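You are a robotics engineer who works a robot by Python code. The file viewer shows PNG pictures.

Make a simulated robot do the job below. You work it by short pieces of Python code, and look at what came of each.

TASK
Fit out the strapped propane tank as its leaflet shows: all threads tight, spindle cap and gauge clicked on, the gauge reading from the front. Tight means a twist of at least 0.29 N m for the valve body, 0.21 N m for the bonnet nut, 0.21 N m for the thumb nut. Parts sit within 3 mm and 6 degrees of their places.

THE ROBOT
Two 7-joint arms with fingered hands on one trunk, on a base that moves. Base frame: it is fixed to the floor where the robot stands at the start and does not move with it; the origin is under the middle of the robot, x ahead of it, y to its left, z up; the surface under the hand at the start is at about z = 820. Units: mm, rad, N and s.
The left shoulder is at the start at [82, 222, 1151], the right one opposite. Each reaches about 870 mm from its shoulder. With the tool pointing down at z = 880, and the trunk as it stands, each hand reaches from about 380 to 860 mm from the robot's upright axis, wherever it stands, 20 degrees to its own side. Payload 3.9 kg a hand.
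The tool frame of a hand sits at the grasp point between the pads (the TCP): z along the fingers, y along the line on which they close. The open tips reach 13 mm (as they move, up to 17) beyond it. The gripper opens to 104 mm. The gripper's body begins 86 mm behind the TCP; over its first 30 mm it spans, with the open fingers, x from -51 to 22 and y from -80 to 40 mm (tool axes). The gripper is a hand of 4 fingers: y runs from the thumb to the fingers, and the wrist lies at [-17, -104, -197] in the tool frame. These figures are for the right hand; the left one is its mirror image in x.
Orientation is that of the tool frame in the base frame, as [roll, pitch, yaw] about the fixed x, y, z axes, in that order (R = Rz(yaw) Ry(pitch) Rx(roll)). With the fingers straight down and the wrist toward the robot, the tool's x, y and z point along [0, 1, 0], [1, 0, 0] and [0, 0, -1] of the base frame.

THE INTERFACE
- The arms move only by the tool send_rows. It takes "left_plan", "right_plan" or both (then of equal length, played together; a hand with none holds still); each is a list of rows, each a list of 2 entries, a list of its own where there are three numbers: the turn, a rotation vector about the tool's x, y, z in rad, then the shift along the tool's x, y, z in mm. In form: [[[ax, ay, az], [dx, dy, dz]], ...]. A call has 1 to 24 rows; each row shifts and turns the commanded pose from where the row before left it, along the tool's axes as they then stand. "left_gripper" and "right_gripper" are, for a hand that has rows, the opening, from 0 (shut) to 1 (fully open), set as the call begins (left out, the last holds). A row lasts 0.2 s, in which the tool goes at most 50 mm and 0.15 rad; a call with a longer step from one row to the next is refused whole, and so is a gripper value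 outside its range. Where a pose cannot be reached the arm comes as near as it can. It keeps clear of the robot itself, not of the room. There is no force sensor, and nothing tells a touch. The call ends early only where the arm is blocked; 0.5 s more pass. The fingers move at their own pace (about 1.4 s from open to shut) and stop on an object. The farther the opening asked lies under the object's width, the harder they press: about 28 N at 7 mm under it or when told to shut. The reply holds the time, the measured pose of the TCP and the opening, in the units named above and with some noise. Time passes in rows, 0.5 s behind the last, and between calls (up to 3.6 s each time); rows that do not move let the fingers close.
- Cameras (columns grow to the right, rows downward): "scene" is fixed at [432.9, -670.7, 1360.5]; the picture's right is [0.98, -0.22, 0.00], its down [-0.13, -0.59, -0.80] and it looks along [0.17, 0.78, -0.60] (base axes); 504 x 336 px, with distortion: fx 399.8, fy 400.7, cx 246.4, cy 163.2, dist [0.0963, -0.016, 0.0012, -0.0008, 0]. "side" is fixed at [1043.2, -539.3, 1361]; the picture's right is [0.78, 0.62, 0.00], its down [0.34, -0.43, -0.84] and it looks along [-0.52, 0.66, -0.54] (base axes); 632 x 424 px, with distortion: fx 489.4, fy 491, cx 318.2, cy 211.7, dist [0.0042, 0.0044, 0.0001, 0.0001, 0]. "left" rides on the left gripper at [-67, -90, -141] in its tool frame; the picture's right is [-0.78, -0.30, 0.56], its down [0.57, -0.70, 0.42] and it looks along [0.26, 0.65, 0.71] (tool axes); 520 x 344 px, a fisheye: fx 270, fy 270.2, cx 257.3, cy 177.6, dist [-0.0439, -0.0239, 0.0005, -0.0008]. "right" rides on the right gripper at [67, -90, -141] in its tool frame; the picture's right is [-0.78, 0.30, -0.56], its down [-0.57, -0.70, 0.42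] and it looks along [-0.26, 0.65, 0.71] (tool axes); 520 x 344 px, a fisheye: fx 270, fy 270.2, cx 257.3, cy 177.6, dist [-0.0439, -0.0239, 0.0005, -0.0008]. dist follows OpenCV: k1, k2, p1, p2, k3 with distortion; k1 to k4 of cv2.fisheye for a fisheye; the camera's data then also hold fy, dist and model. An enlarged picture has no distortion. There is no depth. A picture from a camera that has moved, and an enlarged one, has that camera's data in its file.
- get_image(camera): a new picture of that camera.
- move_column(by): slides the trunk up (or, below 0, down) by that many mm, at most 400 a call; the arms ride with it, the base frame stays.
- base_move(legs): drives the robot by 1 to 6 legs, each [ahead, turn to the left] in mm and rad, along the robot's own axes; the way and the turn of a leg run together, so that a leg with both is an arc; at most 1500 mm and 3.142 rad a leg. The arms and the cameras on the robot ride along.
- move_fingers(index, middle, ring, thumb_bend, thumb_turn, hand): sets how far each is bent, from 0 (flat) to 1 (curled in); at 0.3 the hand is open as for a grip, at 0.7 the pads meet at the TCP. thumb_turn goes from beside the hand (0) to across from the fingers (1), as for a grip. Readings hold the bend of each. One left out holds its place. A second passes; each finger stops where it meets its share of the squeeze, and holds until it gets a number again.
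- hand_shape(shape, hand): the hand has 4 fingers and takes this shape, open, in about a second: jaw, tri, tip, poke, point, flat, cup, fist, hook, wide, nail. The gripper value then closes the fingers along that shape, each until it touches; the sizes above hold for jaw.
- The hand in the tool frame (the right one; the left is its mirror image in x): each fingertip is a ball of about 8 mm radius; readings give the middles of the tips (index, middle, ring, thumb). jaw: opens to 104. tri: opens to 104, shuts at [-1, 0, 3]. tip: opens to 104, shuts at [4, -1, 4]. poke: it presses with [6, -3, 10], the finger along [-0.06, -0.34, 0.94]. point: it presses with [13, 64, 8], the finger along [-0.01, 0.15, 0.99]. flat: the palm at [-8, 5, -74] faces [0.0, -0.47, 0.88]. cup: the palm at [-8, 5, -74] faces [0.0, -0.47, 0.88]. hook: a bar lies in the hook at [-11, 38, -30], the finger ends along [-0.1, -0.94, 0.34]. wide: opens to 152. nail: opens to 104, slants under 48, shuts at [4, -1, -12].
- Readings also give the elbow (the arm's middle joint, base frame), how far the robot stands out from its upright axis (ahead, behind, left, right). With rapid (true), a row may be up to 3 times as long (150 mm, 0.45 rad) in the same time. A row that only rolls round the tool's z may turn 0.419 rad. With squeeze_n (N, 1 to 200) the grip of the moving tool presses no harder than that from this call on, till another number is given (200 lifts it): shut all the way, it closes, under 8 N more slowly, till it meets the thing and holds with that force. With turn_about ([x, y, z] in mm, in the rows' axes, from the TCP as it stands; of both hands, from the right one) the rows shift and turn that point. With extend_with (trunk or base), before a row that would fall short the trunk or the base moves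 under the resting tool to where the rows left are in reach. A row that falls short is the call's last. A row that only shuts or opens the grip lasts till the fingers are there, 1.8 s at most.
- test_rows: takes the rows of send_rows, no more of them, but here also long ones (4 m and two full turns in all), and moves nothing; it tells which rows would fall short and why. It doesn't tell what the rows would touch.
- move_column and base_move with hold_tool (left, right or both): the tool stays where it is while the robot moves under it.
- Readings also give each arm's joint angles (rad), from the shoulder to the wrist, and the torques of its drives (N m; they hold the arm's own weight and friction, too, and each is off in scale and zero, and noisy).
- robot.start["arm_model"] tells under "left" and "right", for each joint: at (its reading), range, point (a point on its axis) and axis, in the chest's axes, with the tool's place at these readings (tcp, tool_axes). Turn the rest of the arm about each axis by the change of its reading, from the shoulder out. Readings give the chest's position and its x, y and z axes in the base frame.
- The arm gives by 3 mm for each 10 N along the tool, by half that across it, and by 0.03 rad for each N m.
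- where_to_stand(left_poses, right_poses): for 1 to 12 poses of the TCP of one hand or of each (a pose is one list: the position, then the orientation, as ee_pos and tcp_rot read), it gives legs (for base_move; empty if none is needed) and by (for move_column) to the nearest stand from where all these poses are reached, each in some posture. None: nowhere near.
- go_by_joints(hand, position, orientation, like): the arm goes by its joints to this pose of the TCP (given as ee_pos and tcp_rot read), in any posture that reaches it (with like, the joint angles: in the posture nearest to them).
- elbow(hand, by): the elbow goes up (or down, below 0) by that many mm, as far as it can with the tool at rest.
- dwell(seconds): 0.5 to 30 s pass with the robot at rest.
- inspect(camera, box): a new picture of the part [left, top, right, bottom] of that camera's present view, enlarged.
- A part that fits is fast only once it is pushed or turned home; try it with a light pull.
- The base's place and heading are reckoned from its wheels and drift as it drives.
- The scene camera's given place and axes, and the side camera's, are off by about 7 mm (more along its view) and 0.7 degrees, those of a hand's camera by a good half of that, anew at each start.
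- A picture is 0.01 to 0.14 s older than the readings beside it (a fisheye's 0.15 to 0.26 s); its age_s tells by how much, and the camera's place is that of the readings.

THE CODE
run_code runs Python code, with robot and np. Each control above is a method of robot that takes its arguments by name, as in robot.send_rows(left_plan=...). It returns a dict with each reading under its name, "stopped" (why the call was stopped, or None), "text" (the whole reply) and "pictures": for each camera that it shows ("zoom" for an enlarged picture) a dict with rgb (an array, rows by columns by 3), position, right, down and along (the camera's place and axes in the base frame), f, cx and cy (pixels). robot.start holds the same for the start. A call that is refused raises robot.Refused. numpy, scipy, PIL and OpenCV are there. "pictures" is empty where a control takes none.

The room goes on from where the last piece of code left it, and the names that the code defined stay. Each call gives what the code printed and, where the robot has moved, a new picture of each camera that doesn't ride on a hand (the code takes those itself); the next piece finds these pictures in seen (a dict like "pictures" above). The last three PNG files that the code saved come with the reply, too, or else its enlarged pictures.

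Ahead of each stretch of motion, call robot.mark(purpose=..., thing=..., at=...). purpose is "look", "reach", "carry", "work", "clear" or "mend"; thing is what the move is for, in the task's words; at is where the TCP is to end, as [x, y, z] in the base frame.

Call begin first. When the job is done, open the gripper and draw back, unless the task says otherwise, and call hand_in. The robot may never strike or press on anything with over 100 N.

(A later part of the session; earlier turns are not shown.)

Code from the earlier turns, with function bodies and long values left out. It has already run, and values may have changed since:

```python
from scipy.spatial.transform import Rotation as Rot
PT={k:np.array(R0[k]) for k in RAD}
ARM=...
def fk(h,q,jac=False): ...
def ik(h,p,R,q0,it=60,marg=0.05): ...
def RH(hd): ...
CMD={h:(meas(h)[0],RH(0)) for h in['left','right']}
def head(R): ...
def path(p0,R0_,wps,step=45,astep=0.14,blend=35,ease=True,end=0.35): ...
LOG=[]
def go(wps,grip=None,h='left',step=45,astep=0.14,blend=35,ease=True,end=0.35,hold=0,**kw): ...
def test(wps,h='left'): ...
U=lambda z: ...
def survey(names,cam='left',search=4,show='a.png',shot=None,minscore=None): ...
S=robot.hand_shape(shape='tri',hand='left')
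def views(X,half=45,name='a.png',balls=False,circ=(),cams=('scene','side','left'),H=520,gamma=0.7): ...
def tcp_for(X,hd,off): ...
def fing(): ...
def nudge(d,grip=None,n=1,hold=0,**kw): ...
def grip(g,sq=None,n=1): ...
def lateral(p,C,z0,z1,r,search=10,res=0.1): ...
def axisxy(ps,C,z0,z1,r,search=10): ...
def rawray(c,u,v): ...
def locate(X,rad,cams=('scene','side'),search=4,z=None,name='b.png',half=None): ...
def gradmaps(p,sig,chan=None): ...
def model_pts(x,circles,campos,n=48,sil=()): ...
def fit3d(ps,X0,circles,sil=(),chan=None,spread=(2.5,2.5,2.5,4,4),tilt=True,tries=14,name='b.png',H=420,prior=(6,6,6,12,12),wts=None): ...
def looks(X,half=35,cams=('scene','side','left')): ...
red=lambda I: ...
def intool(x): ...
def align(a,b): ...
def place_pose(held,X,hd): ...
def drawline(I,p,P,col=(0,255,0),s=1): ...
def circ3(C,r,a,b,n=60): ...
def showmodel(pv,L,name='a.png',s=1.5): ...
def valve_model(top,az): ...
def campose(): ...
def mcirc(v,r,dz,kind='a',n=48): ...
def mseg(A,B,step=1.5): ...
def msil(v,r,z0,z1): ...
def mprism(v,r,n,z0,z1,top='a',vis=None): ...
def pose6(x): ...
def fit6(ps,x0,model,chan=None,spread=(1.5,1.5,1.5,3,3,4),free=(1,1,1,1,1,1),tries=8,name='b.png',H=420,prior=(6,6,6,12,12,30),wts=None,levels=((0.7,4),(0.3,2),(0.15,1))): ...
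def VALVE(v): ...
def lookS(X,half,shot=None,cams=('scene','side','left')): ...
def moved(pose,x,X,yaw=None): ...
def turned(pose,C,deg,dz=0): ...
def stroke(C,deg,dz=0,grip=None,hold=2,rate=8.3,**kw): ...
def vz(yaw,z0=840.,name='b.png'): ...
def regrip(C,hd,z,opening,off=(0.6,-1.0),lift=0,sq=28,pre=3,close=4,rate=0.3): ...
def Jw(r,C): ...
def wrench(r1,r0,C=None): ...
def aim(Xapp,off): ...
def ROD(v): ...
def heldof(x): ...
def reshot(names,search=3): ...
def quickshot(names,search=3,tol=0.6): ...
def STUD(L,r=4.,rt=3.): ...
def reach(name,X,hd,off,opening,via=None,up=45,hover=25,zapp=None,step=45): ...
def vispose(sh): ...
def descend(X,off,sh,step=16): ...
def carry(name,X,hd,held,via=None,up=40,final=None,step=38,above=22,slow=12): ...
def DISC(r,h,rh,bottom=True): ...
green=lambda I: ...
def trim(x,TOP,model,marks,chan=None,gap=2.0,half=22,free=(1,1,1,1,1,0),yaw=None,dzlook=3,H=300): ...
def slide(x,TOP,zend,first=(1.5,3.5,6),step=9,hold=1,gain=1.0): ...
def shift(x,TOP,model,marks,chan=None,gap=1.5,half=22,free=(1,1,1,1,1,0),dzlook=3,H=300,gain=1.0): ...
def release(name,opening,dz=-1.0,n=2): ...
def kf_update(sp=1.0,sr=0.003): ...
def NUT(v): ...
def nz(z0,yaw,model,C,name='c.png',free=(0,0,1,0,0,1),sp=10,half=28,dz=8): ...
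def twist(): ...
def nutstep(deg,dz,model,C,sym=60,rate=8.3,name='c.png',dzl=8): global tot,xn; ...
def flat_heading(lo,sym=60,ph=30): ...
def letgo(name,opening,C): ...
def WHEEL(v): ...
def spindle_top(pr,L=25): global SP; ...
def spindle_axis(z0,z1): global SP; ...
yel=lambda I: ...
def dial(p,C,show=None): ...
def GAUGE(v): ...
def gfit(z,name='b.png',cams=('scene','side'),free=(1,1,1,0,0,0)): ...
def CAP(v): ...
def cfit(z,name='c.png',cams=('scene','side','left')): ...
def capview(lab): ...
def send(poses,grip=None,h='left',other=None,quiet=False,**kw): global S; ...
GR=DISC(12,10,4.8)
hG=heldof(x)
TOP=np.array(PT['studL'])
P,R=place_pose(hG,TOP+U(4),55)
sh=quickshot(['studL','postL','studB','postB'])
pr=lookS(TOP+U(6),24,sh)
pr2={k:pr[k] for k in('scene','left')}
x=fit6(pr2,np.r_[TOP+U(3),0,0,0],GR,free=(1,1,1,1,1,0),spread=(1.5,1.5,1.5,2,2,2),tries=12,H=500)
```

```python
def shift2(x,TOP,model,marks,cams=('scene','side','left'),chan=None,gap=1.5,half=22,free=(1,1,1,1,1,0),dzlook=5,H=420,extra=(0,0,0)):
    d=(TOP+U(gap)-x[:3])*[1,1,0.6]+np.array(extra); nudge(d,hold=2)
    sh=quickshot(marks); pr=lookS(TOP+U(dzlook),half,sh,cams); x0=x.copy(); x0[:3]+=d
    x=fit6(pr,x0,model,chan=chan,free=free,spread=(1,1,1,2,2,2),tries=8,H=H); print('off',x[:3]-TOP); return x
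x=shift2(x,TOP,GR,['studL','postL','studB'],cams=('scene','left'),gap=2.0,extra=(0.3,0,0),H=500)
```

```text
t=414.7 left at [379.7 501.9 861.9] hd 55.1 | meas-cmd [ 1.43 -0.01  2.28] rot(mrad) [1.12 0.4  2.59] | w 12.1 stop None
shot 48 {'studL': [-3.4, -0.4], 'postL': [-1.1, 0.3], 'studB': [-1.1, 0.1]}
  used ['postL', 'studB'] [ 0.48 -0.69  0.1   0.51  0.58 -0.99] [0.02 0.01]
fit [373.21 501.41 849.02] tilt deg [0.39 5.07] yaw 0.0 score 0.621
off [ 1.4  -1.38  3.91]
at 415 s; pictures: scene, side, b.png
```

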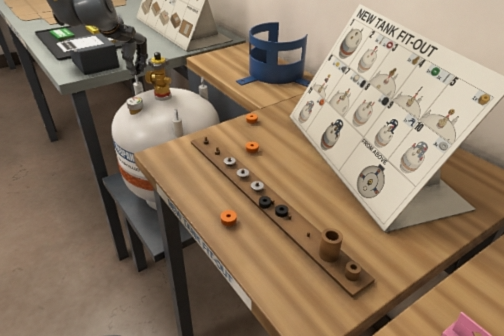

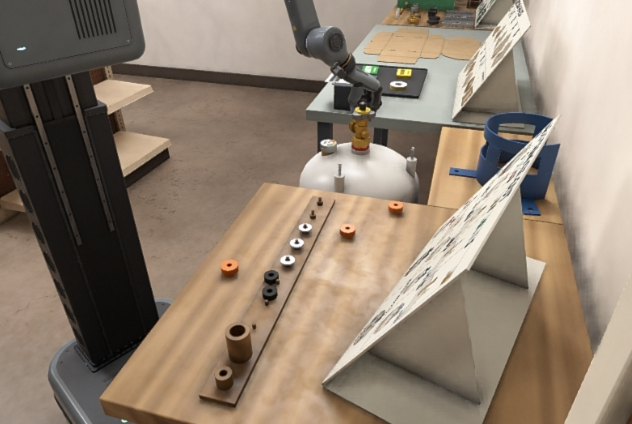

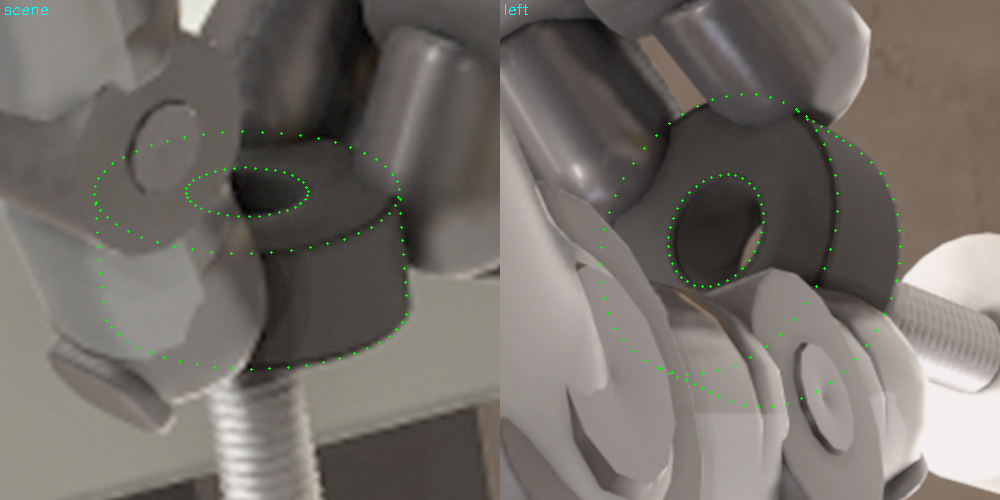

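```python
p0,Rc=CMD['left']; d=np.array([-0.5,0.7,0])
send([(p0+d-U(z),Rc) for z in (2,4.5,7.5,11,11)]); fing()
sh=quickshot(['postL','studB']); pr=lookS(TOP-U(2),22,sh,('scene','left'))
x=fit6(pr,np.r_[TOP-U(7),0,0,0],GR,free=(1,1,1,1,1,0),spread=(1,1,3,2,2,2),tries=10,H=450); print('off',x[:3]-TOP)
```

```text
t=416.0 left at [377.4 503.8 851.1] hd 55.1 | meas-cmd [-0.37  1.19  2.48] rot(mrad) [1.12 0.4  2.59] | w 12.2 stop None
bend [0.69, 0.69, 1.0, 0.6, 1.0] tips [[-7.0, 9.2, 4.6], [11.0, 10.0, 3.5], [30.0, -4.8, -62.3], [0.3, -21.1, 2.7]] w 12.2 tq [3.38, 11.14, 4.19, -2.77, -0.23, -0.42, 0.07]
shot 49 {'postL': [-0.7, 0.3], 'studB': [2.5, 2.2]}
  used ['postL', 'studB'] [ 1.13 -0.26  0.92  0.86  0.37 10.32] [0.04 0.04]
fit [371.61 502.73 838.9 ] tilt deg [2.9  6.83] yaw 0.0 score 0.584
off [-0.19 -0.06 -6.21]
at 416 s; pictures: scene, side, b.png
```

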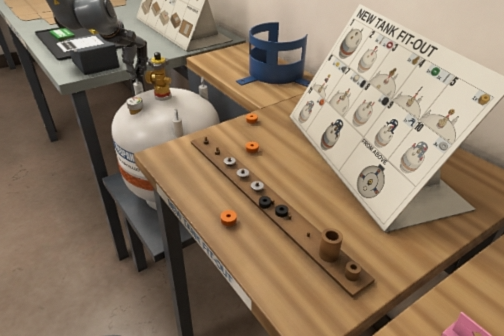

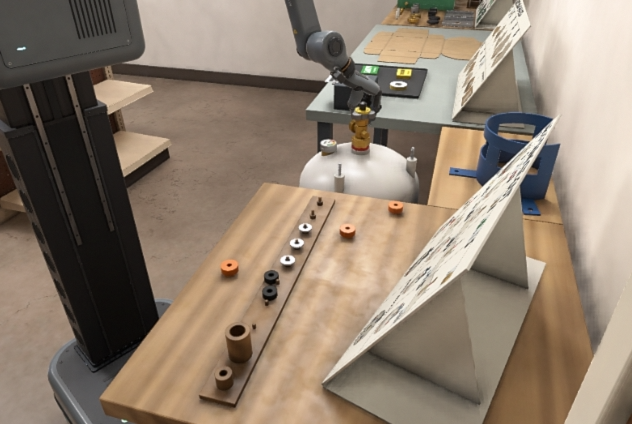

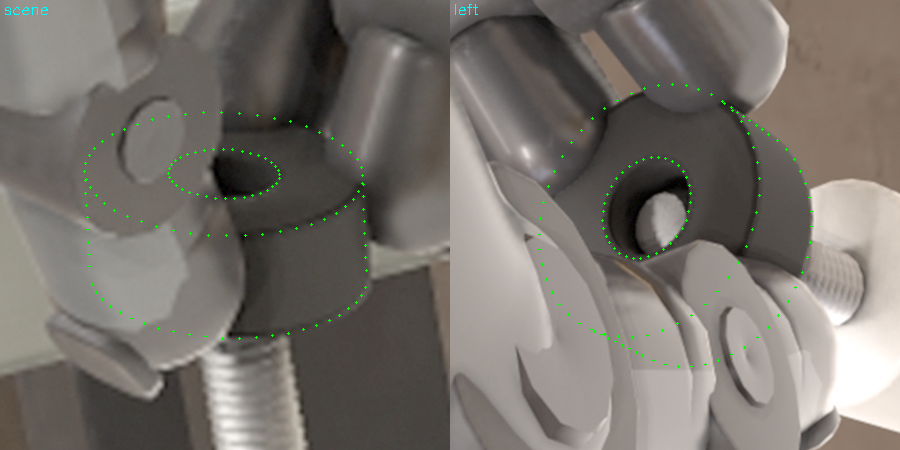

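```python
p0,Rc=CMD['left']; L=838.9-814.9
send([(p0-U(L*f),Rc) for f in (0.25,0.6,0.88,1,1)]); fing()
pr=looks(np.r_[TOP[:2],820],24,('scene','left'))
x=fit6(pr,np.r_[TOP[:2],815,0,0,0],GR,free=(1,1,1,1,1,0),spread=(1,1,2,2,2,2),tries=10,H=450); print('off',x[:3]-TOP)
```

```text
t=417.1 left at [377.7 504.2 827.6] hd 55.0 | meas-cmd [-0.07  1.59  2.98] rot(mrad) [3.33 0.07 1.46] | w 12.3 stop None
bend [0.69, 0.69, 1.0, 0.6, 1.0] tips [[-7.1, 8.3, 4.8], [11.0, 10.0, 3.5], [30.0, -4.8, -62.3], [0.1, -22.2, 2.4]] w 12.3 tq [3.32, 11.54, 3.82, -1.94, -0.04, -0.32, 0.0]
fit [371.3  503.07 815.27] tilt deg [-0.24  4.92] yaw 0.0 score 0.624
off [ -0.5    0.28 -29.83]
at 417 s; pictures: scene, side, b.png
```

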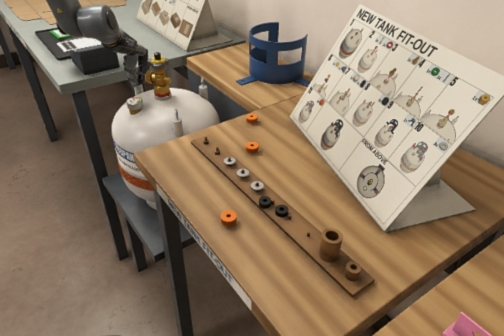

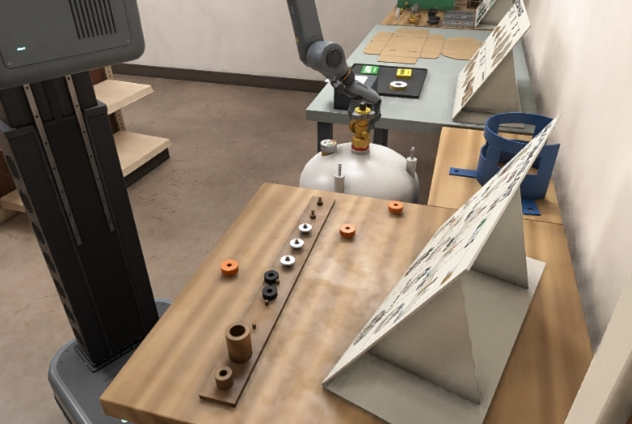

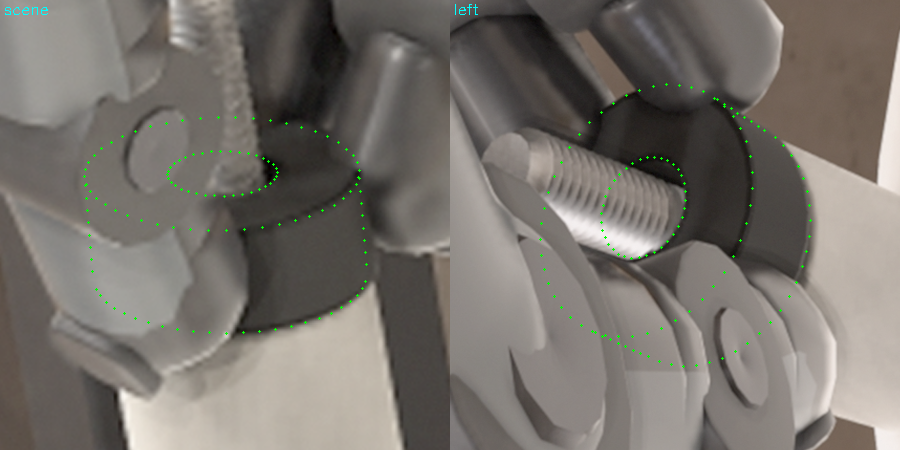

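```python
for cam in('scene','side'): survey(['g1','g2','w1','w2','w3','tn1','tn2','tn3','studB','studR'],cam=cam,search=4,show=cam[1]+'.png')
print({k:np.round(PT[k],1).tolist() for k in PT})
G2=np.array(PT['g2']); offG=(1,-0.5,3.6)
p0,Rc=CMD['left']
w=[(p0+U(55),Rc,25),((335,400,915),45,60),((420,150,925),32,80),(tcp_for(G2,25,offG)+U(65),25,35),(tcp_for(G2,25,offG)+U(25),25)]
ps=path(p0,Rc,w); print(len(ps)); print(test(ps[::max(1,len(ps)//22+1)]+[ps[-1]]))
```

```text
shot 50 {'g1': [0.0, -0.1], 'g2': [0.0, -0.2], 'w1': [0.0, -0.1], 'w2': [-0.0, 0.0], 'w3': [0.0, 0.0], 'tn1': [0.1, 0.1], 'tn2': [0.1, 0.1], 'tn3': [-0.0, -0.1], 'studB': [-0.1, -0.0], 'studR': [0.0, -0.1]}
shot 51 {'g1': [-0.0, 0.1], 'g2': [-0.0, 0.1], 'w1': [0.2, -0.2], 'w2': [0.2, -0.0], 'w3': [0.1, 0.0], 'tn1': [0.0, -0.1], 'tn2': [-0.0, 0.1], 'tn3': [0.1, 0.0], 'studB': [-0.0, 0.0], 'studR': [0.1, -0.1]}
{'wheel': [437.0, 101.6, 833.0], 'yellow': [542.8, 79.8, 840.1], 'w1': [561.9, 33.6, 839.1], 'w2': [580.9, -12.6, 839.1], 'w3': [599.9, -58.9, 839.1], 'red': [492.0, -53.2, 828.1], 'tn1': [652.0, 208.9, 836.2], 'tn2': [623.2, 83.4, 836.2], 'tn3': [529.3, -127.3, 836.2], 'g1': [603.7, -104.0, 838.2], 'g2': [628.0, -133.4, 838.2], 'g3': [648.5, -185.5, 838.2], 'gauge': [681.4, -41.4, 837.3], 'bonnet': [697.3, -117.5, 838.1], 'tube': [675.9, -243.8, 937.7], 'green': [523.8, 126.1, 841.1], 'neck': [440.2, 394.8, 842.0], 'valve': [588.1, -250.8, 884.2], 'ch1': [678.1, 436.4, 824.0], 'ch2': [865.1, 377.1, 824.0], 'studL': [371.8, 502.8, 845.1], 'studR': [467.8, 269.6, 845.1], 'studB': [558.8, 443.4, 845.1], 'spindle': [695.1, -290.2, 890.7], 'cap': [611.7, -322.5, 834.9], 'gpin': [364.3, 363.6, 821.6], 'i2': [668.4, -229.6, 1020.3], 'm2': [681.0, -212.1, 1020.6], 't2': [619.2, -182.4, 1021.3], 'red2': [499.0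, 1.7, 828.3], 'vtop': [440.3, 394.6, 902.0], 'postL': [371.8, 502.8, 814.7], 'postB': [558.8, 443.4, 814.7], 'postR': [467.8, 269.6, 814.7]}
20
left hand would fall short: row 7, 8, 9, 10, 11, 12, 17, 18, 19, 20 (row 7: joint 4, 7 at its end (1 is at the shoulder); short by 20.0 mm and 0.017 rad; another posture of the arm reaches the last pose; with extend_with the robot looks for a place from which the rows are in reach)
left fingertips at the last pose, as now bent (base frame): [[641.0, -136.0, 863.0], [636.0, -119.0, 864.0], [614.0, -108.0, 930.0], [611.0, -142.0, 864.0]]
at 417 s; pictures: scene, side, c.png, i.png
```

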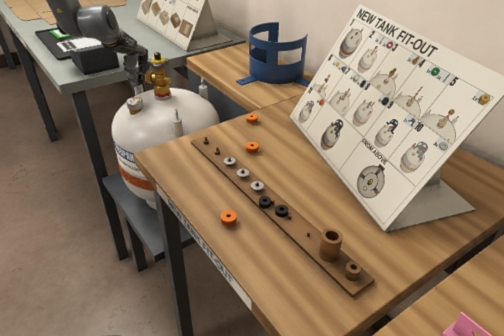

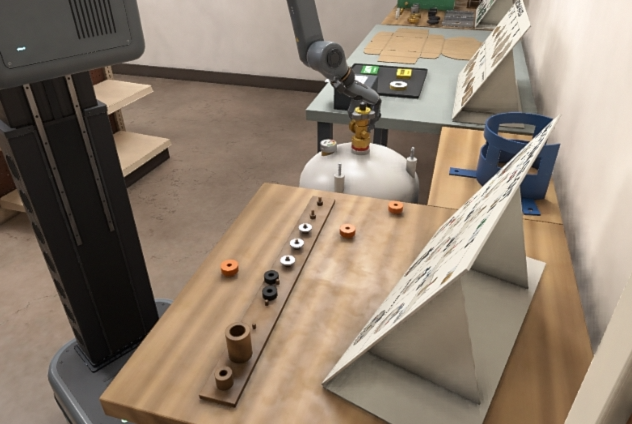

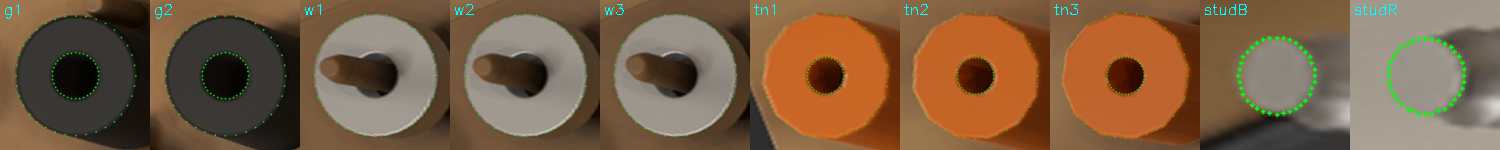

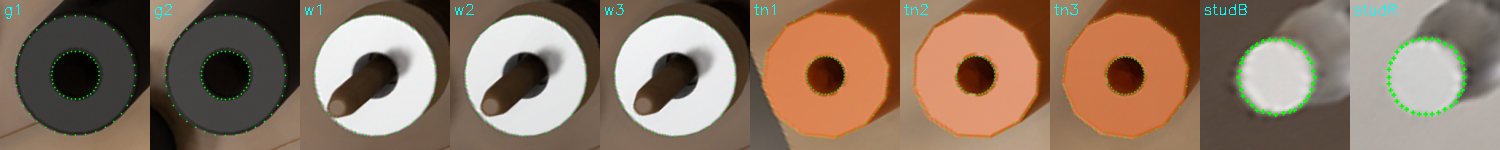

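```python
def chest():
    return np.array(S['chest position'],float),np.array(S['chest axes'],float).T
def fkw(h,q):
    c,A=chest(); p,R,ps=fk(h,np.array(q,float)); return c+A@p,A@R,c+ps@A.T
def ikw(h,P,R,q0,**kw):
    c,A=chest(); return ik(h,A.T@(np.array(P)-c),A.T@R,q0,**kw)
def manifold(h,q,sg,n=200,ds=0.04):
    q=np.array(q,float); p,R,_=fk(h,q); out=[q.copy()]; prev=None; rg=ARM[h]['rg']
    for i in range(n):
        J=fk(h,q,True)[2]; v=np.linalg.svd(J)[2][-1]
        v=v*(np.sign(v@prev) if prev is not None else sg*np.sign(v[0])); prev=v; q=q+ds*v
        for _ in range(3):
            pp,RR,J=fk(h,q,True); q=q+np.linalg.pinv(J)@np.r_[p-pp,200*Rot.from_matrix(R@RR.T).as_rotvec()]
        if (q<rg[:,0]).any() or (q>rg[:,1]).any(): break
        out.append(q.copy())
    return np.array(out)
q=S['left_joint angles']; print(q,S['left_elbow'],fkw('left',q)[0],fkw('left',q)[2].round(0))
for sg in(1,-1):
    M=manifold('left',q,sg,n=300)
    print('dir',sg)
    for qq in list(M[::12])+[M[-1]]: print(qq.round(2),fkw('left',qq)[2][3].round(0))
```

```text
[0.724, 1.976, -2.119, 1.827, -0.206, -0.475, 2.777] [186.9, 374.4, 1342.8] [377.07 505.1  826.71] [[ 149.   28. 1257.]
 [ 170.   94. 1262.]
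 [ 172.  175. 1294.]
 [ 186.  374. 1342.]
 [ 210.  415. 1239.]
 [ 313.  421. 1023.]
 [ 330.  450.  980.]]
dir 1
[ 0.72  1.98 -2.12  1.83 -0.21 -0.48  2.78] [ 186.  374. 1342.]
[ 1.07  1.98 -2.45  1.81 -0.21 -0.48  2.75] [ 182.  374. 1340.]
[ 1.18  1.99 -2.56  1.81 -0.21 -0.48  2.73] [ 180.  374. 1340.]
dir -1
[ 0.72  1.98 -2.12  1.83 -0.21 -0.48  2.78] [ 186.  374. 1342.]
[ 0.38  1.97 -1.78  1.83 -0.2  -0.47  2.8 ] [ 189.  373. 1343.]
[ 0.04  1.98 -1.45  1.83 -0.19 -0.47  2.83] [ 191.  373. 1344.]
[-0.3   1.98 -1.11  1.82 -0.18 -0.47  2.86] [ 195.  372. 1345.]
[-0.64  2.   -0.78  1.8  -0.19 -0.46  2.91] [ 201.  369. 1347.]
[-0.93  2.04 -0.52  1.78 -0.22 -0.45  3.  ] [ 213.  365. 1350.]
at 417 s; pictures: none, as the robot has not moved
```

```python
qn=[-0.86,0.8,0.6,2.28,0.8,-1.0,0.4]; print(fkw('left',qn)[0],head(fkw('left',qn)[1]),fkw('left',qn)[2].round(0))
for e in LOG[-40:]:
    s=e[1]; print(s['time'],np.round(s['left_ee_pos']),round(head(e[0][1])),np.round(s['left_joint angles'],2),np.round(s['left_elbow']))
p0,Rc=CMD['left']
q2,ok=ikw('left',p0,Rc,qn); print(ok,q2)
for sg in(1,-1):
    M=manifold('left',q2,sg,n=300)
    print('dir',sg)
    for qq in list(M[::12])+[M[-1]]: print(qq.round(2),fkw('left',qq)[2][3].round(0))
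```

```text
[446.64 395.29 962.02] 15.774787911247703 [[ 149.   28. 1257.]
 [ 141.   97. 1264.]
 [  89.  158. 1229.]
 [  -6.  314. 1139.]
 [ 105.  334. 1129.]
 [ 338.  379. 1157.]
 [ 371.  389. 1113.]]
346.2 [684. -42. 859.] 96 [ 1.05  0.37 -1.25  1.1   0.89 -1.91  2.7 ] [ 436.   97. 1135.]
347.5 [682. -40. 834.] 96 [ 1.03  0.33 -1.27  1.03  0.88 -1.86  2.69] [ 426.   88. 1126.]
349.4 [682. -40. 834.] 96 [ 1.03  0.33 -1.27  1.03  0.88 -1.86  2.69] [ 429.   84. 1126.]
354.9 [364. 367. 843.] 95 [-0.83  1.28 -0.09  2.25  0.37 -1.5   2.44] [  74.  372. 1211.]
356.1 [366. 364. 838.] 96 [-0.8   1.29 -0.12  2.24  0.38 -1.5   2.47] [  75.  376. 1207.]
357.6 [364. 363. 830.] 96 [-0.77  1.28 -0.15  2.22  0.36 -1.5   2.48] [  78.  373. 1200.]
358.9 [366. 363. 830.] 96 [-0.76  1.27 -0.17  2.21  0.35 -1.5   2.48] [  79.  375. 1199.]
360.2 [365. 364. 830.] 96 [-0.78  1.27 -0.14  2.23  0.37 -1.5   2.47] [  78.  372. 1202.]
360.9 [365. 364. 831.] 96 [-0.78  1.27 -0.14  2.23  0.37 -1.5   2.47] [  78.  372. 1202.]
361.8 [365. 364. 830.] 96 [-0.77  1.28 -0.16  2.22  0.36 -1.49  2.48] [  80.  374. 1204.]
363.5 [363. 364. 831.] 96 [-0.77  1.28 -0.16  2.22  0.36 -1.5   2.48] [  80.  374. 1204.]
368.8 [ 610. -322.  862.] -42 [ 0.95  0.28 -1.31  1.42  0.5  -0.94  0.88] [ 414.   81. 1101.]
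369.0 [ 610. -323.  862.] -42 [ 0.95  0.28 -1.31  1.42  0.5  -0.94  0.88] [ 414.   81. 1101.]
370.1 [ 612. -325.  833.] -42 [ 0.92  0.24 -1.33  1.32  0.47 -0.87  0.88] [ 404.   71. 1092.]
372.2 [ 612. -325.  834.] -42 [ 0.92  0.24 -1.33  1.33  0.47 -0.87  0.88] [ 406.   72. 1091.]
377.6 [464. 349. 982.] 21 [ 0.47  2.4  -1.51  2.3  -0.17 -0.23  2.32] [ 136.  318. 1443.]
378.9 [440. 394. 962.] 25 [ 0.68  2.37 -1.78  2.19 -0.3  -0.19  2.38] [ 120.  334. 1422.]
380.2 [442. 392. 956.] 25 [ 0.88  2.37 -1.98  2.16 -0.46 -0.22  2.45] [ 105.  339. 1406.]
381.9 [441. 393. 941.] 25 [ 0.93  2.33 -2.05  2.13 -0.5  -0.24  2.48] [ 111.  344. 1395.]
383.2 [442. 392. 940.] 25 [ 0.94  2.32 -2.06  2.13 -0.51 -0.24  2.49] [ 108.  345. 1396.]
385.1 [443. 392. 945.] 25 [ 0.92  2.34 -2.03  2.14 -0.48 -0.24  2.47] [ 109.  342. 1401.]
386.8 [441. 392. 955.] 25 [ 0.89  2.37 -1.99  2.17 -0.45 -0.22  2.44] [ 104.  336. 1408.]
387.5 [442. 393. 958.] 25 [ 0.88  2.38 -1.98  2.17 -0.44 -0.21  2.44] [ 103.  337. 1407.]
389.3 [443. 392. 942.] 25 [ 0.93  2.33 -2.04  2.14 -0.48 -0.24  2.47] [ 110.  342. 1399.]
391.0 [442. 391. 947.] 25 [ 0.76  2.33 -1.88  2.16 -0.33 -0.23  2.37] [ 124.  340. 1412.]
392.1 [442. 392. 945.] 25 [ 0.77  2.33 -1.89  2.16 -0.33 -0.23  2.37] [ 124.  340. 1412.]
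393.6 [442. 394. 941.] 25 [ 0.8   2.3  -1.92  2.14 -0.36 -0.23  2.39] [ 126.  348. 1402.]
394.9 [441. 391. 944.] 25 [ 0.77  2.32 -1.88  2.16 -0.32 -0.22  2.37] [ 123.  343. 1410.]
396.0 [440. 394. 958.] 25 [ 0.74  2.37 -1.84  2.19 -0.29 -0.2   2.34] [ 116.  333. 1419.]
397.7 [442. 394. 941.] 25 [ 0.78  2.31 -1.91  2.15 -0.33 -0.23  2.37] [ 121.  343. 1406.]
398.6 [442. 392. 941.] 25 [ 0.78  2.31 -1.91  2.15 -0.33 -0.23  2.37] [ 121.  343. 1406.]
403.1 [ 648. -186.  862.] 35 [ 0.95  0.3  -1.31  1.39  0.41 -1.67  2.02] [ 414.   84. 1103.]
404.2 [ 651. -188.  840.] 35 [ 0.94  0.26 -1.33  1.32  0.39 -1.62  2.03] [ 408.   74. 1096.]
405.3 [ 653. -186.  842.] 35 [ 0.94  0.27 -1.33  1.32  0.39 -1.62  2.03] [ 408.   81. 1096.]
410.7 [394. 469. 955.] 35 [ 0.91  2.43 -2.08  2.05 -0.31 -0.13  2.39] [  84.  330. 1409.]
412.3 [373. 503. 884.] 35 [ 1.46  2.37 -2.58  1.72 -0.94 -0.03  2.86] [  79.  355. 1340.]
414.0 [375. 502. 859.] 55 [ 0.74  2.1  -2.09  1.93 -0.13 -0.46  2.64] [ 165.  366. 1366.]
414.7 [380. 502. 862.] 55 [ 0.74  2.09 -2.08  1.93 -0.11 -0.46  2.62] [ 165.  366. 1366.]
416.0 [377. 504. 851.] 55 [ 0.74  2.06 -2.09  1.9  -0.14 -0.47  2.67] [ 171.  369. 1362.]
417.1 [378. 504. 828.] 55 [ 0.72  1.98 -2.12  1.83 -0.21 -0.48  2.78] [ 187.  374. 1343.]
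True [-0.68  0.53  0.42  1.88  0.21 -1.    0.86]
dir 1
[-0.68  0.53  0.42  1.88  0.21 -1.    0.86] [   7.  258. 1061.]
[-0.49  0.29  0.59  1.87  0.13 -1.08  0.56] [  43.  201. 1009.]
[-0.27  0.09  0.8   1.87  0.03 -1.13  0.27] [ 99. 149. 977.]
[-0.02 -0.05  1.05  1.85 -0.07 -1.16 -0.01] [167. 109. 967.]
[ 0.26 -0.11  1.33  1.84 -0.17 -1.15 -0.26] [238.  84. 978.]
[ 0.53 -0.09  1.6   1.82 -0.27 -1.13 -0.52] [ 306.   73. 1006.]
[ 0.8   0.01  1.87  1.79 -0.36 -1.08 -0.77] [ 368.   79. 1051.]
[ 1.04  0.17  2.11  1.77 -0.46 -1.01 -1.04] [ 418.  102. 1110.]
[ 1.24  0.39  2.32  1.74 -0.55 -0.91 -1.33] [ 446.  141. 1177.]
[ 1.4   0.65  2.49  1.72 -0.62 -0.8  -1.62] [ 447.  192. 1244.]
[ 1.48  0.79  2.56  1.71 -0.65 -0.74 -1.78] [ 436.  219. 1274.]
dir -1
[-0.68  0.53  0.42  1.88  0.21 -1.    0.86] [   7.  258. 1061.]
[-0.83  0.81  0.28  1.88  0.25 -0.89  1.18] [  -1.  311. 1127.]
[-0.96  1.09  0.18  1.87  0.26 -0.78  1.51] [  19.  352. 1195.]
[-1.08  1.35  0.09  1.85  0.21 -0.67  1.86] [  58.  376. 1254.]
[-1.15  1.5   0.06  1.83  0.16 -0.61  2.07] [  87.  382. 1283.]
at 417 s; pictures: none, as the robot has not moved
```

```python
def testpath(w,p0=None,Rc=None,h='left',n=24):
    ps=path(*(CMD[h] if p0 is None else (p0,Rc)),w); idx=np.unique(np.linspace(0,len(ps)-1,min(n,len(ps))).round().astype(int))
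    return test([ps[i] for i in idx],h).split('\n')[0][:200]
PG=tcp_for(G2,25,offG)
for name,mid in {'high':[((385,490,985),45,50),((470,270,990),35,80)],'high2':[((385,490,985),55,50),((470,270,990),45,80)],
                 'front':[((345,420,930),60,50),((420,200,930),50,80)],'front2':[((350,420,945),70,50),((450,230,945),55,80)],
                 'behind':[((430,520,900),55,40),((540,440,930),55,80)]}.items():
    w=[(p0+U(55),Rc,25)]+mid+[(PG+U(65),25,35),(PG+U(25),25),(PG,25)]
    print(name,testpath(w))
```

```text
high left hand would fall short: row 10, 11, 12, 17, 18, 19, 20, 21, 22 (row 10: joint 2, 4 at its end (1 is at the shoulder); short by 45.0 mm and 0.017 rad; another posture of the arm reaches the last po
high2 left hand would fall short: row 8, 9, 10, 11, 17, 18, 19, 20, 21, 22 (row 8: joint 2, 4 at its end (1 is at the shoulder); short by 7.0 mm and 0.0 rad; another posture of the arm reaches the last pose
front left hand would fall short: row 6, 7, 8, 9, 10, 11, 18, 19, 20, 21 (row 6: joint 4, 7 at its end (1 is at the shoulder); short by 6.0 mm and 0.0 rad; another posture of the arm reaches the last pose; 
front2 left hand would fall short: row 6, 7, 8, 9, 10, 17, 18, 19, 20, 21 (row 6: joint 2, 4, 7 at its end (1 is at the shoulder); short by 12.0 mm and 0.017 rad; another posture of the arm reaches the last 
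behind every row is in reach
at 417 s; pictures: scene, side
```

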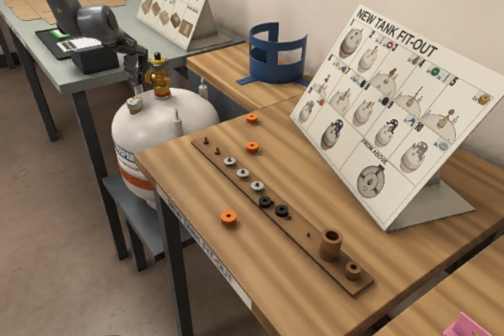

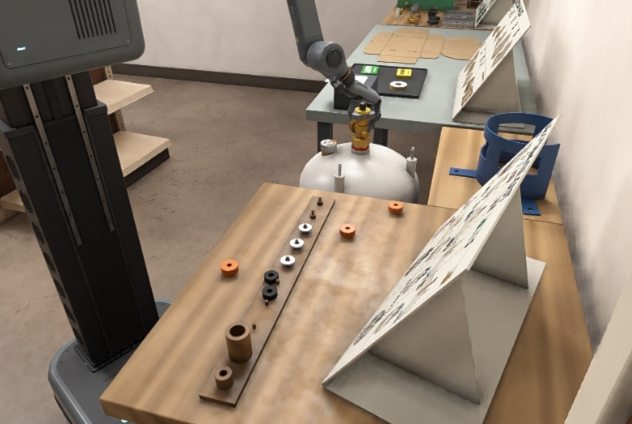

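```python
mid=[((430,520,920),55,40),((545,435,945),52,80)]
w=[(p0+U(55),Rc,25)]+mid+[(PG+U(65),25,35),(PG+U(25),25)]
t=testpath(w+[(PG,25)]); print(t); assert 'every row' in t
release('grommet',0.36,dz=0,n=2)
robot.mark(purpose='reach',thing='grommet',at=list(PG))
go(w,hold=2); kf_update(); fing(); print(S['left_joint angles'],S['left_elbow'])
sh=quickshot(['g1','g2','w3','w2','tn3'])
print(vispose(sh)[0])
views(G2,45,balls=True,H=450);
```

```text
every row is in reach
t=424.0 left at [ 632.  -132.1  868.3] hd 25.2 | meas-cmd [3.17 2.03 1.48] rot(mrad) [4.28 2.66 2.87] | w 36.7 stop None
bend [0.55, 0.56, 0.95, 0.56, 1.0] tips [[-8.4, 25.7, 4.3], [10.7, 26.1, 3.9], [29.7, -7.4, -53.9], [0.2, -27.8, 3.4]] w 36.7 tq [16.86, 3.82, 9.4, 1.87, -1.48, -0.21, 0.01]
[1.098, 0.62, -1.557, 1.733, 0.564, -1.511, 2.087] [437.3, 161.8, 1161.1]
shot 52 {'g1': [-0.7, -2.8], 'g2': [0.3, -1.5], 'w3': [0.0, -1.5], 'w2': [0.4, -1.6]}
  used ['g2', 'w3', 'w2'] [-1.05  0.41  0.41 -0.32 -0.74  0.1 ] [0.08 0.26 0.1 ]
[ 631.56 -132.    868.09]
at 424 s; pictures: scene, side, a.png
```

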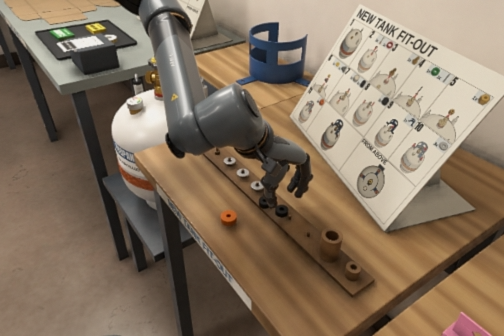

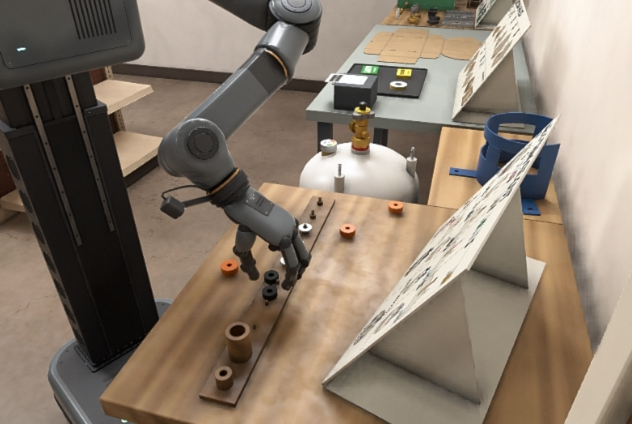

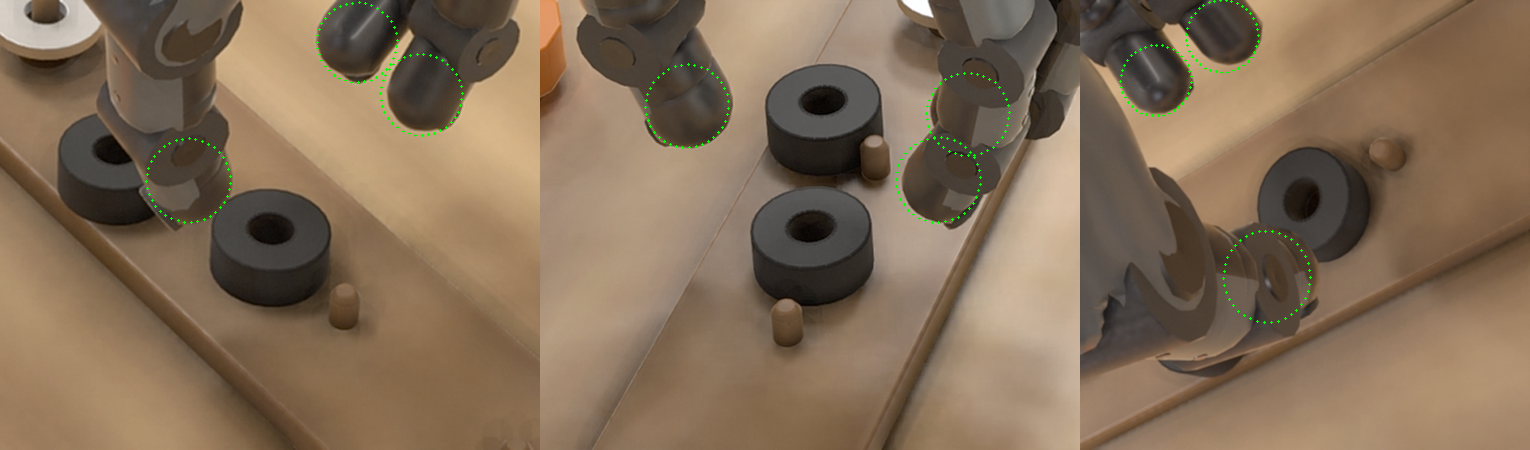

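```python
descend(G2-U(0.9),offG,sh); grip(0,7); print(S['left_ee_pos'])
pr=looks(G2-U(4),24)
x=fit6(pr,np.r_[G2-U(10),0,0,0],GR,free=(1,1,1,1,1,0),spread=(1,1,1,2,2,2),tries=8,H=400); hG=heldof(x); print(hG)
```

```text
vis [ 631.56 -132.    868.09] d [ -2.73  -2.12 -27.17]
t=426.5 left at [ 628.5 -134.9  841.6] hd 25.2 | meas-cmd [-0.13 -0.05  1.23] rot(mrad) [ 4.3   2.32 -0.02] | w 17.0 stop None
bend [0.65, 0.66, 0.95, 0.61, 1.0] tips [[-8.0, 15.1, 4.0], [11.3, 13.1, 3.5], [29.7, -7.4, -53.9], [-0.1, -21.8, 3.3]] w 17.0 tq [16.08, 3.14, 9.21, 1.83, -1.37, -0.14, 0.05]
[628.5, -134.9, 841.6]
fit [ 626.15 -133.36  828.15] tilt deg [-0.69 -3.24] yaw 0.0 score 1.298
(array([ 1.41, -0.27, 14.  ]), array([ 0.04, -0.05, -1.  ]))
at 426 s; pictures: scene, side, b.png
```

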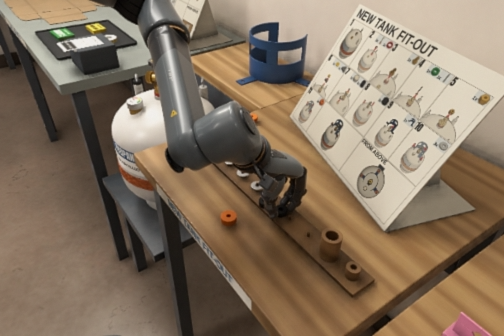

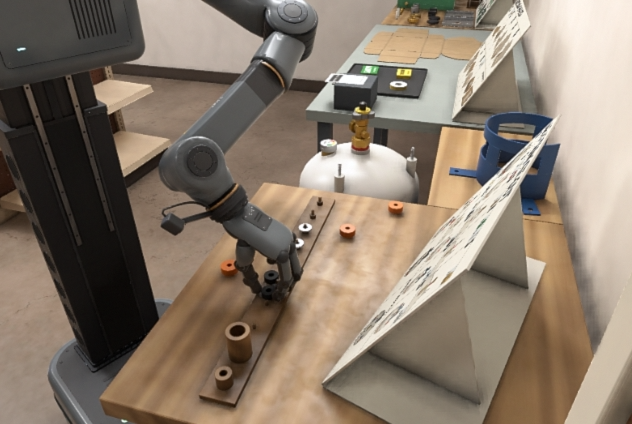

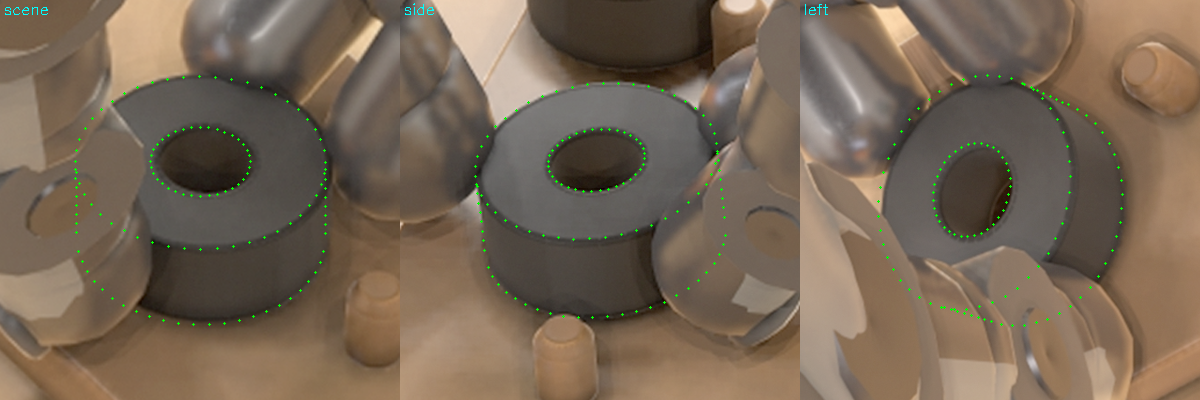

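```python
r=robot.get_image(camera='left'); print(r['text'][:600])
pr=looks(G2-U(4),24)
x=fit6(pr,x,GR,free=(1,1,1,1,1,0),spread=(1,1,1,2,2,2),tries=8,H=400); hG=heldof(x); print(hG)
```

```text
taken
fit [ 626.15 -133.48  828.22] tilt deg [-1.1  -3.04] yaw 0.0 score 1.280
(array([ 1.29, -0.32, 13.93]), array([ 0.04, -0.04, -1.  ]))
at 426 s; pictures: b.png
```

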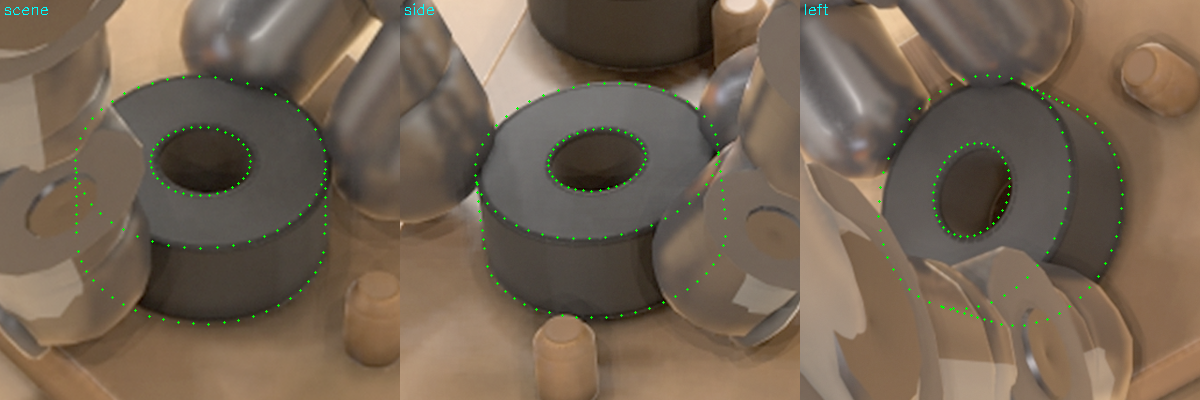

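```python
for e in LOG:
    s=e[1]
    if 403<s['time']<411: print(s['time'],s['left_ee_pos'],s['left_gripper_width'],s['left_fingertips'])
TOP=np.array(PT['studB']); p0,Rc=CMD['left']
for hd in(-50,-60,80,90):
    P,R=place_pose(hG,TOP+U(4),hd)
    w=[(p0+U(45),Rc,25),((585,200,925),25+(hd-25)*0.7,80),(P+U(30),R,22),(P,R),(P-U(35),R)]
    print(hd,testpath(w))
```

```text
403.1 [648.5, -185.6, 862.4] 37.5 [[-9.2, 26.1, 3.2], [10.8, 26.7, 3.7], [29.4, -7.5, -54.0], [0.0, -28.4, 2.7]]
404.2 [650.8, -187.8, 839.5] 37.6 [[-9.2, 26.1, 3.2], [11.1, 25.6, 3.2], [29.4, -7.5, -54.0], [0.0, -28.4, 2.7]]
405.3 [652.6, -186.0, 841.6] 17.6 [[-7.8, 15.8, 4.1], [10.7, 13.3, 3.8], [29.4, -7.5, -54.0], [0.7, -23.3, 2.8]]
410.7 [394.4, 468.8, 954.7] 11.8 [[-8.1, 8.7, 4.7], [11.2, 10.9, 3.9], [29.6, -4.7, -63.9], [0.1, -21.0, 3.2]]
-50 every row is in reach
-60 every row is in reach
80 every row is in reach
90 every row is in reach
at 426 s; pictures: scene, side
```

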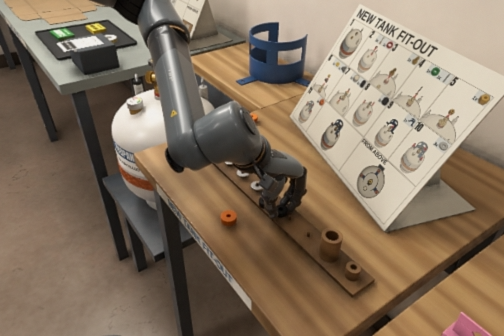

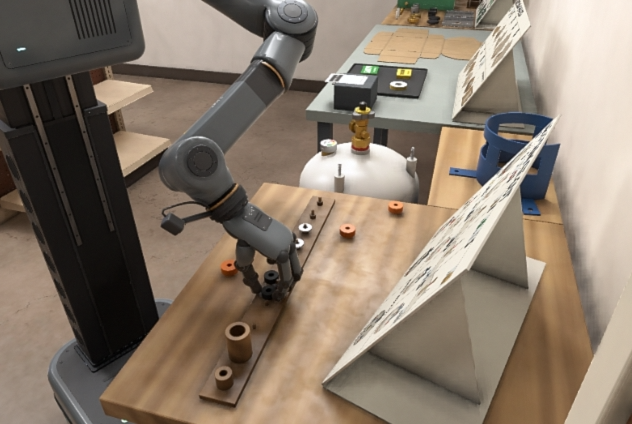

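```python
hG0=(np.array([2.4,-2.2,12.0]),np.array([0.03,0,-1.])/np.hypot(0.03,1))
carry('grommet',TOP+U(6),-55,hG0,via=[((585,200,925),-30,80)],up=45,final=TOP+U(-19),above=28)
sh=quickshot(['studB','postB','studL','studR','postR','ch1']); pr=lookS(TOP+U(8),26,sh)
x=fit6(pr,np.r_[TOP+U(6),0,0,0],GR,free=(1,1,1,1,1,0),spread=(2,2,2,2,2,2),tries=14,H=420); print('off',x[:3]-TOP, heldof(x))
```

```text
t=431.7 left at [555.4 440.6 863.2] hd -55.2 | meas-cmd [-2.39  0.58  0.15] rot(mrad) [-2.37  4.43 -2.85] | w 15.5 stop None
bend [0.66, 0.67, 1.0, 0.63, 1.0] tips [[-8.6, 13.5, 2.7], [11.2, 11.9, 4.5], [29.9, -5.2, -63.0], [0.5, -19.0, 3.0]] w 15.5 tq [10.11, 14.42, 6.7, -3.82, -0.08, -0.06, -0.01]
[0.799, 1.571, -1.517, 1.033, 2.88, -0.984, -1.822]
shot 53 {'studB': [1.4, 2.2], 'postB': [-1.7, -0.1], 'studR': [-2.1, -1.8], 'postR': [1.1, 2.6], 'ch1': [1.6, 0.2]}
  used ['postB', 'studR', 'ch1'] [-2.98  0.87  3.41  0.4   9.65  0.05] [0.19 0.03 0.16]
fit [556.52 441.86 849.76] tilt deg [-3.09 -3.41] yaw 0.0 score 0.857
off [-2.27 -1.55  4.63] (array([ 3.01,  0.14, 14.27]), array([ 0.01, -0.08, -1.  ]))
at 432 s; pictures: scene, side, b.png
```

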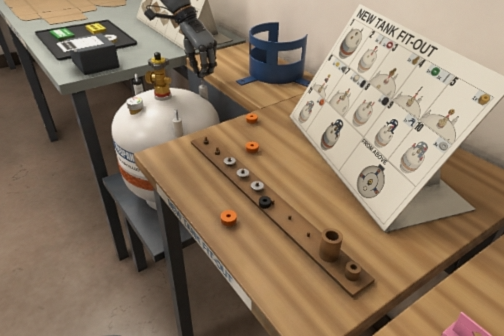

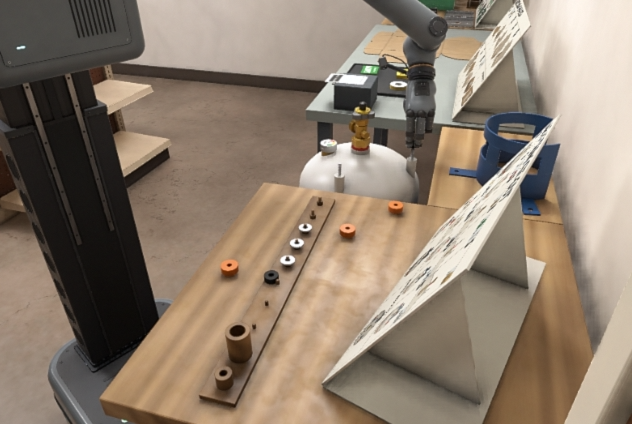

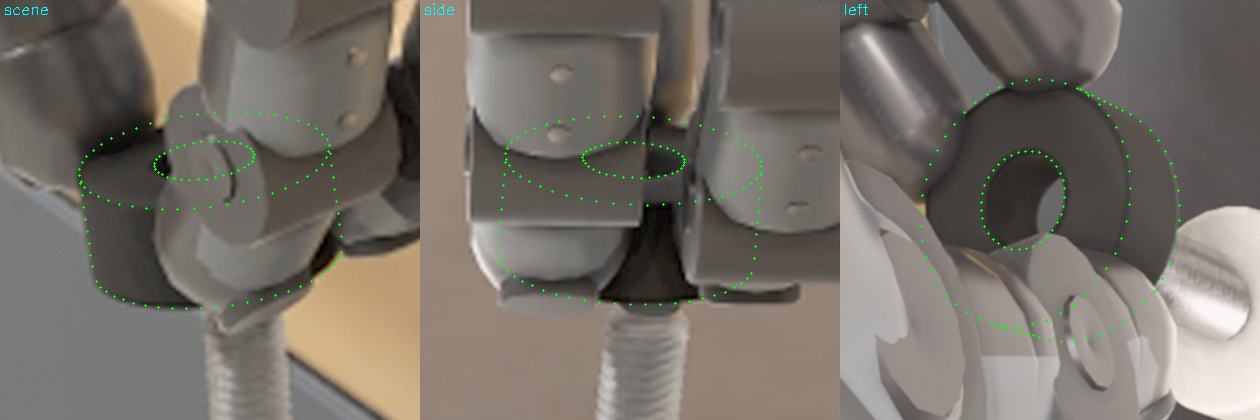

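```python
sv=survey(['postB','studR','postR','ch1','studL','postL'],search=4,show='a.png')
sh=quickshot(['postB','studR']); pr=lookS(TOP+U(8),26,sh)
x=fit6(pr,x,GR,free=(1,1,1,1,1,0),spread=(1,1,1,2,2,2),tries=10,H=420); print('off',x[:3]-TOP, heldof(x))
```

```text
shot 54 {'postB': [-1.7, -0.1], 'studR': [-2.1, -1.8], 'postR': [0.9, 4.3], 'ch1': [4.2, -1.1]}
shot 55 {'postB': [-1.7, -0.1], 'studR': [-2.1, -1.8]}
  used ['postB', 'studR'] [-0.84  0.4   2.13 -0.71 -1.44  1.2 ] [0.02 0.03]
fit [556.41 441.88 849.69] tilt deg [-2.88 -3.61] yaw 0.0 score 0.895
off [-2.37 -1.53  4.56] (array([ 2.93,  0.06, 14.34]), array([ 0.  , -0.08, -1.  ]))
at 432 s; pictures: a.png, b.png
```

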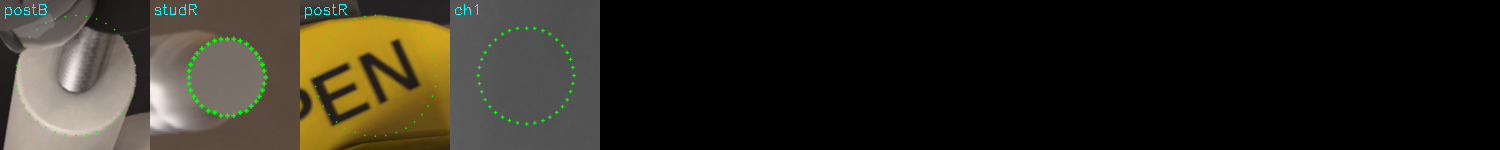

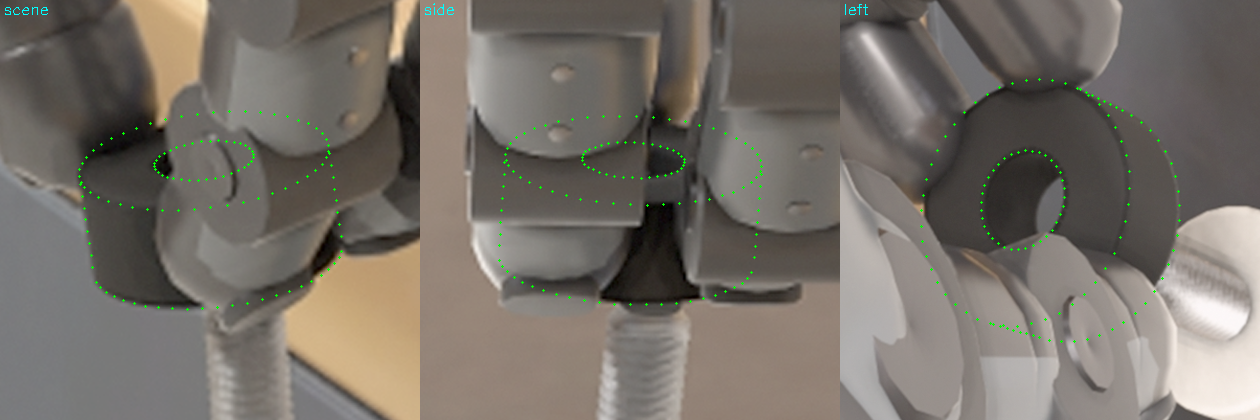

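```python
x=trim(x,TOP,GR,['postB','studR'],gap=2.2,half=24,dzlook=5,H=420)
```

```text
t=433.3 left at [559.2 442.2 860.6] hd -54.9 | meas-cmd [-0.8   1.09  0.12] rot(mrad) [ 0.46 -2.46  2.49] | w 15.5 stop None
shot 56 {'postB': [0.7, -1.0], 'studR': [-0.2, -3.3]}
  used ['postB', 'studR'] [ 0.64  1.06  1.37 -1.57  0.2   0.5 ] [0.01 0.03]
fit [559.82 444.87 846.5 ] tilt deg [-1.68 -0.25] yaw 0.0 score 0.920
off [1.03 1.46 1.37]
at 433 s; pictures: scene, side, b.png
```

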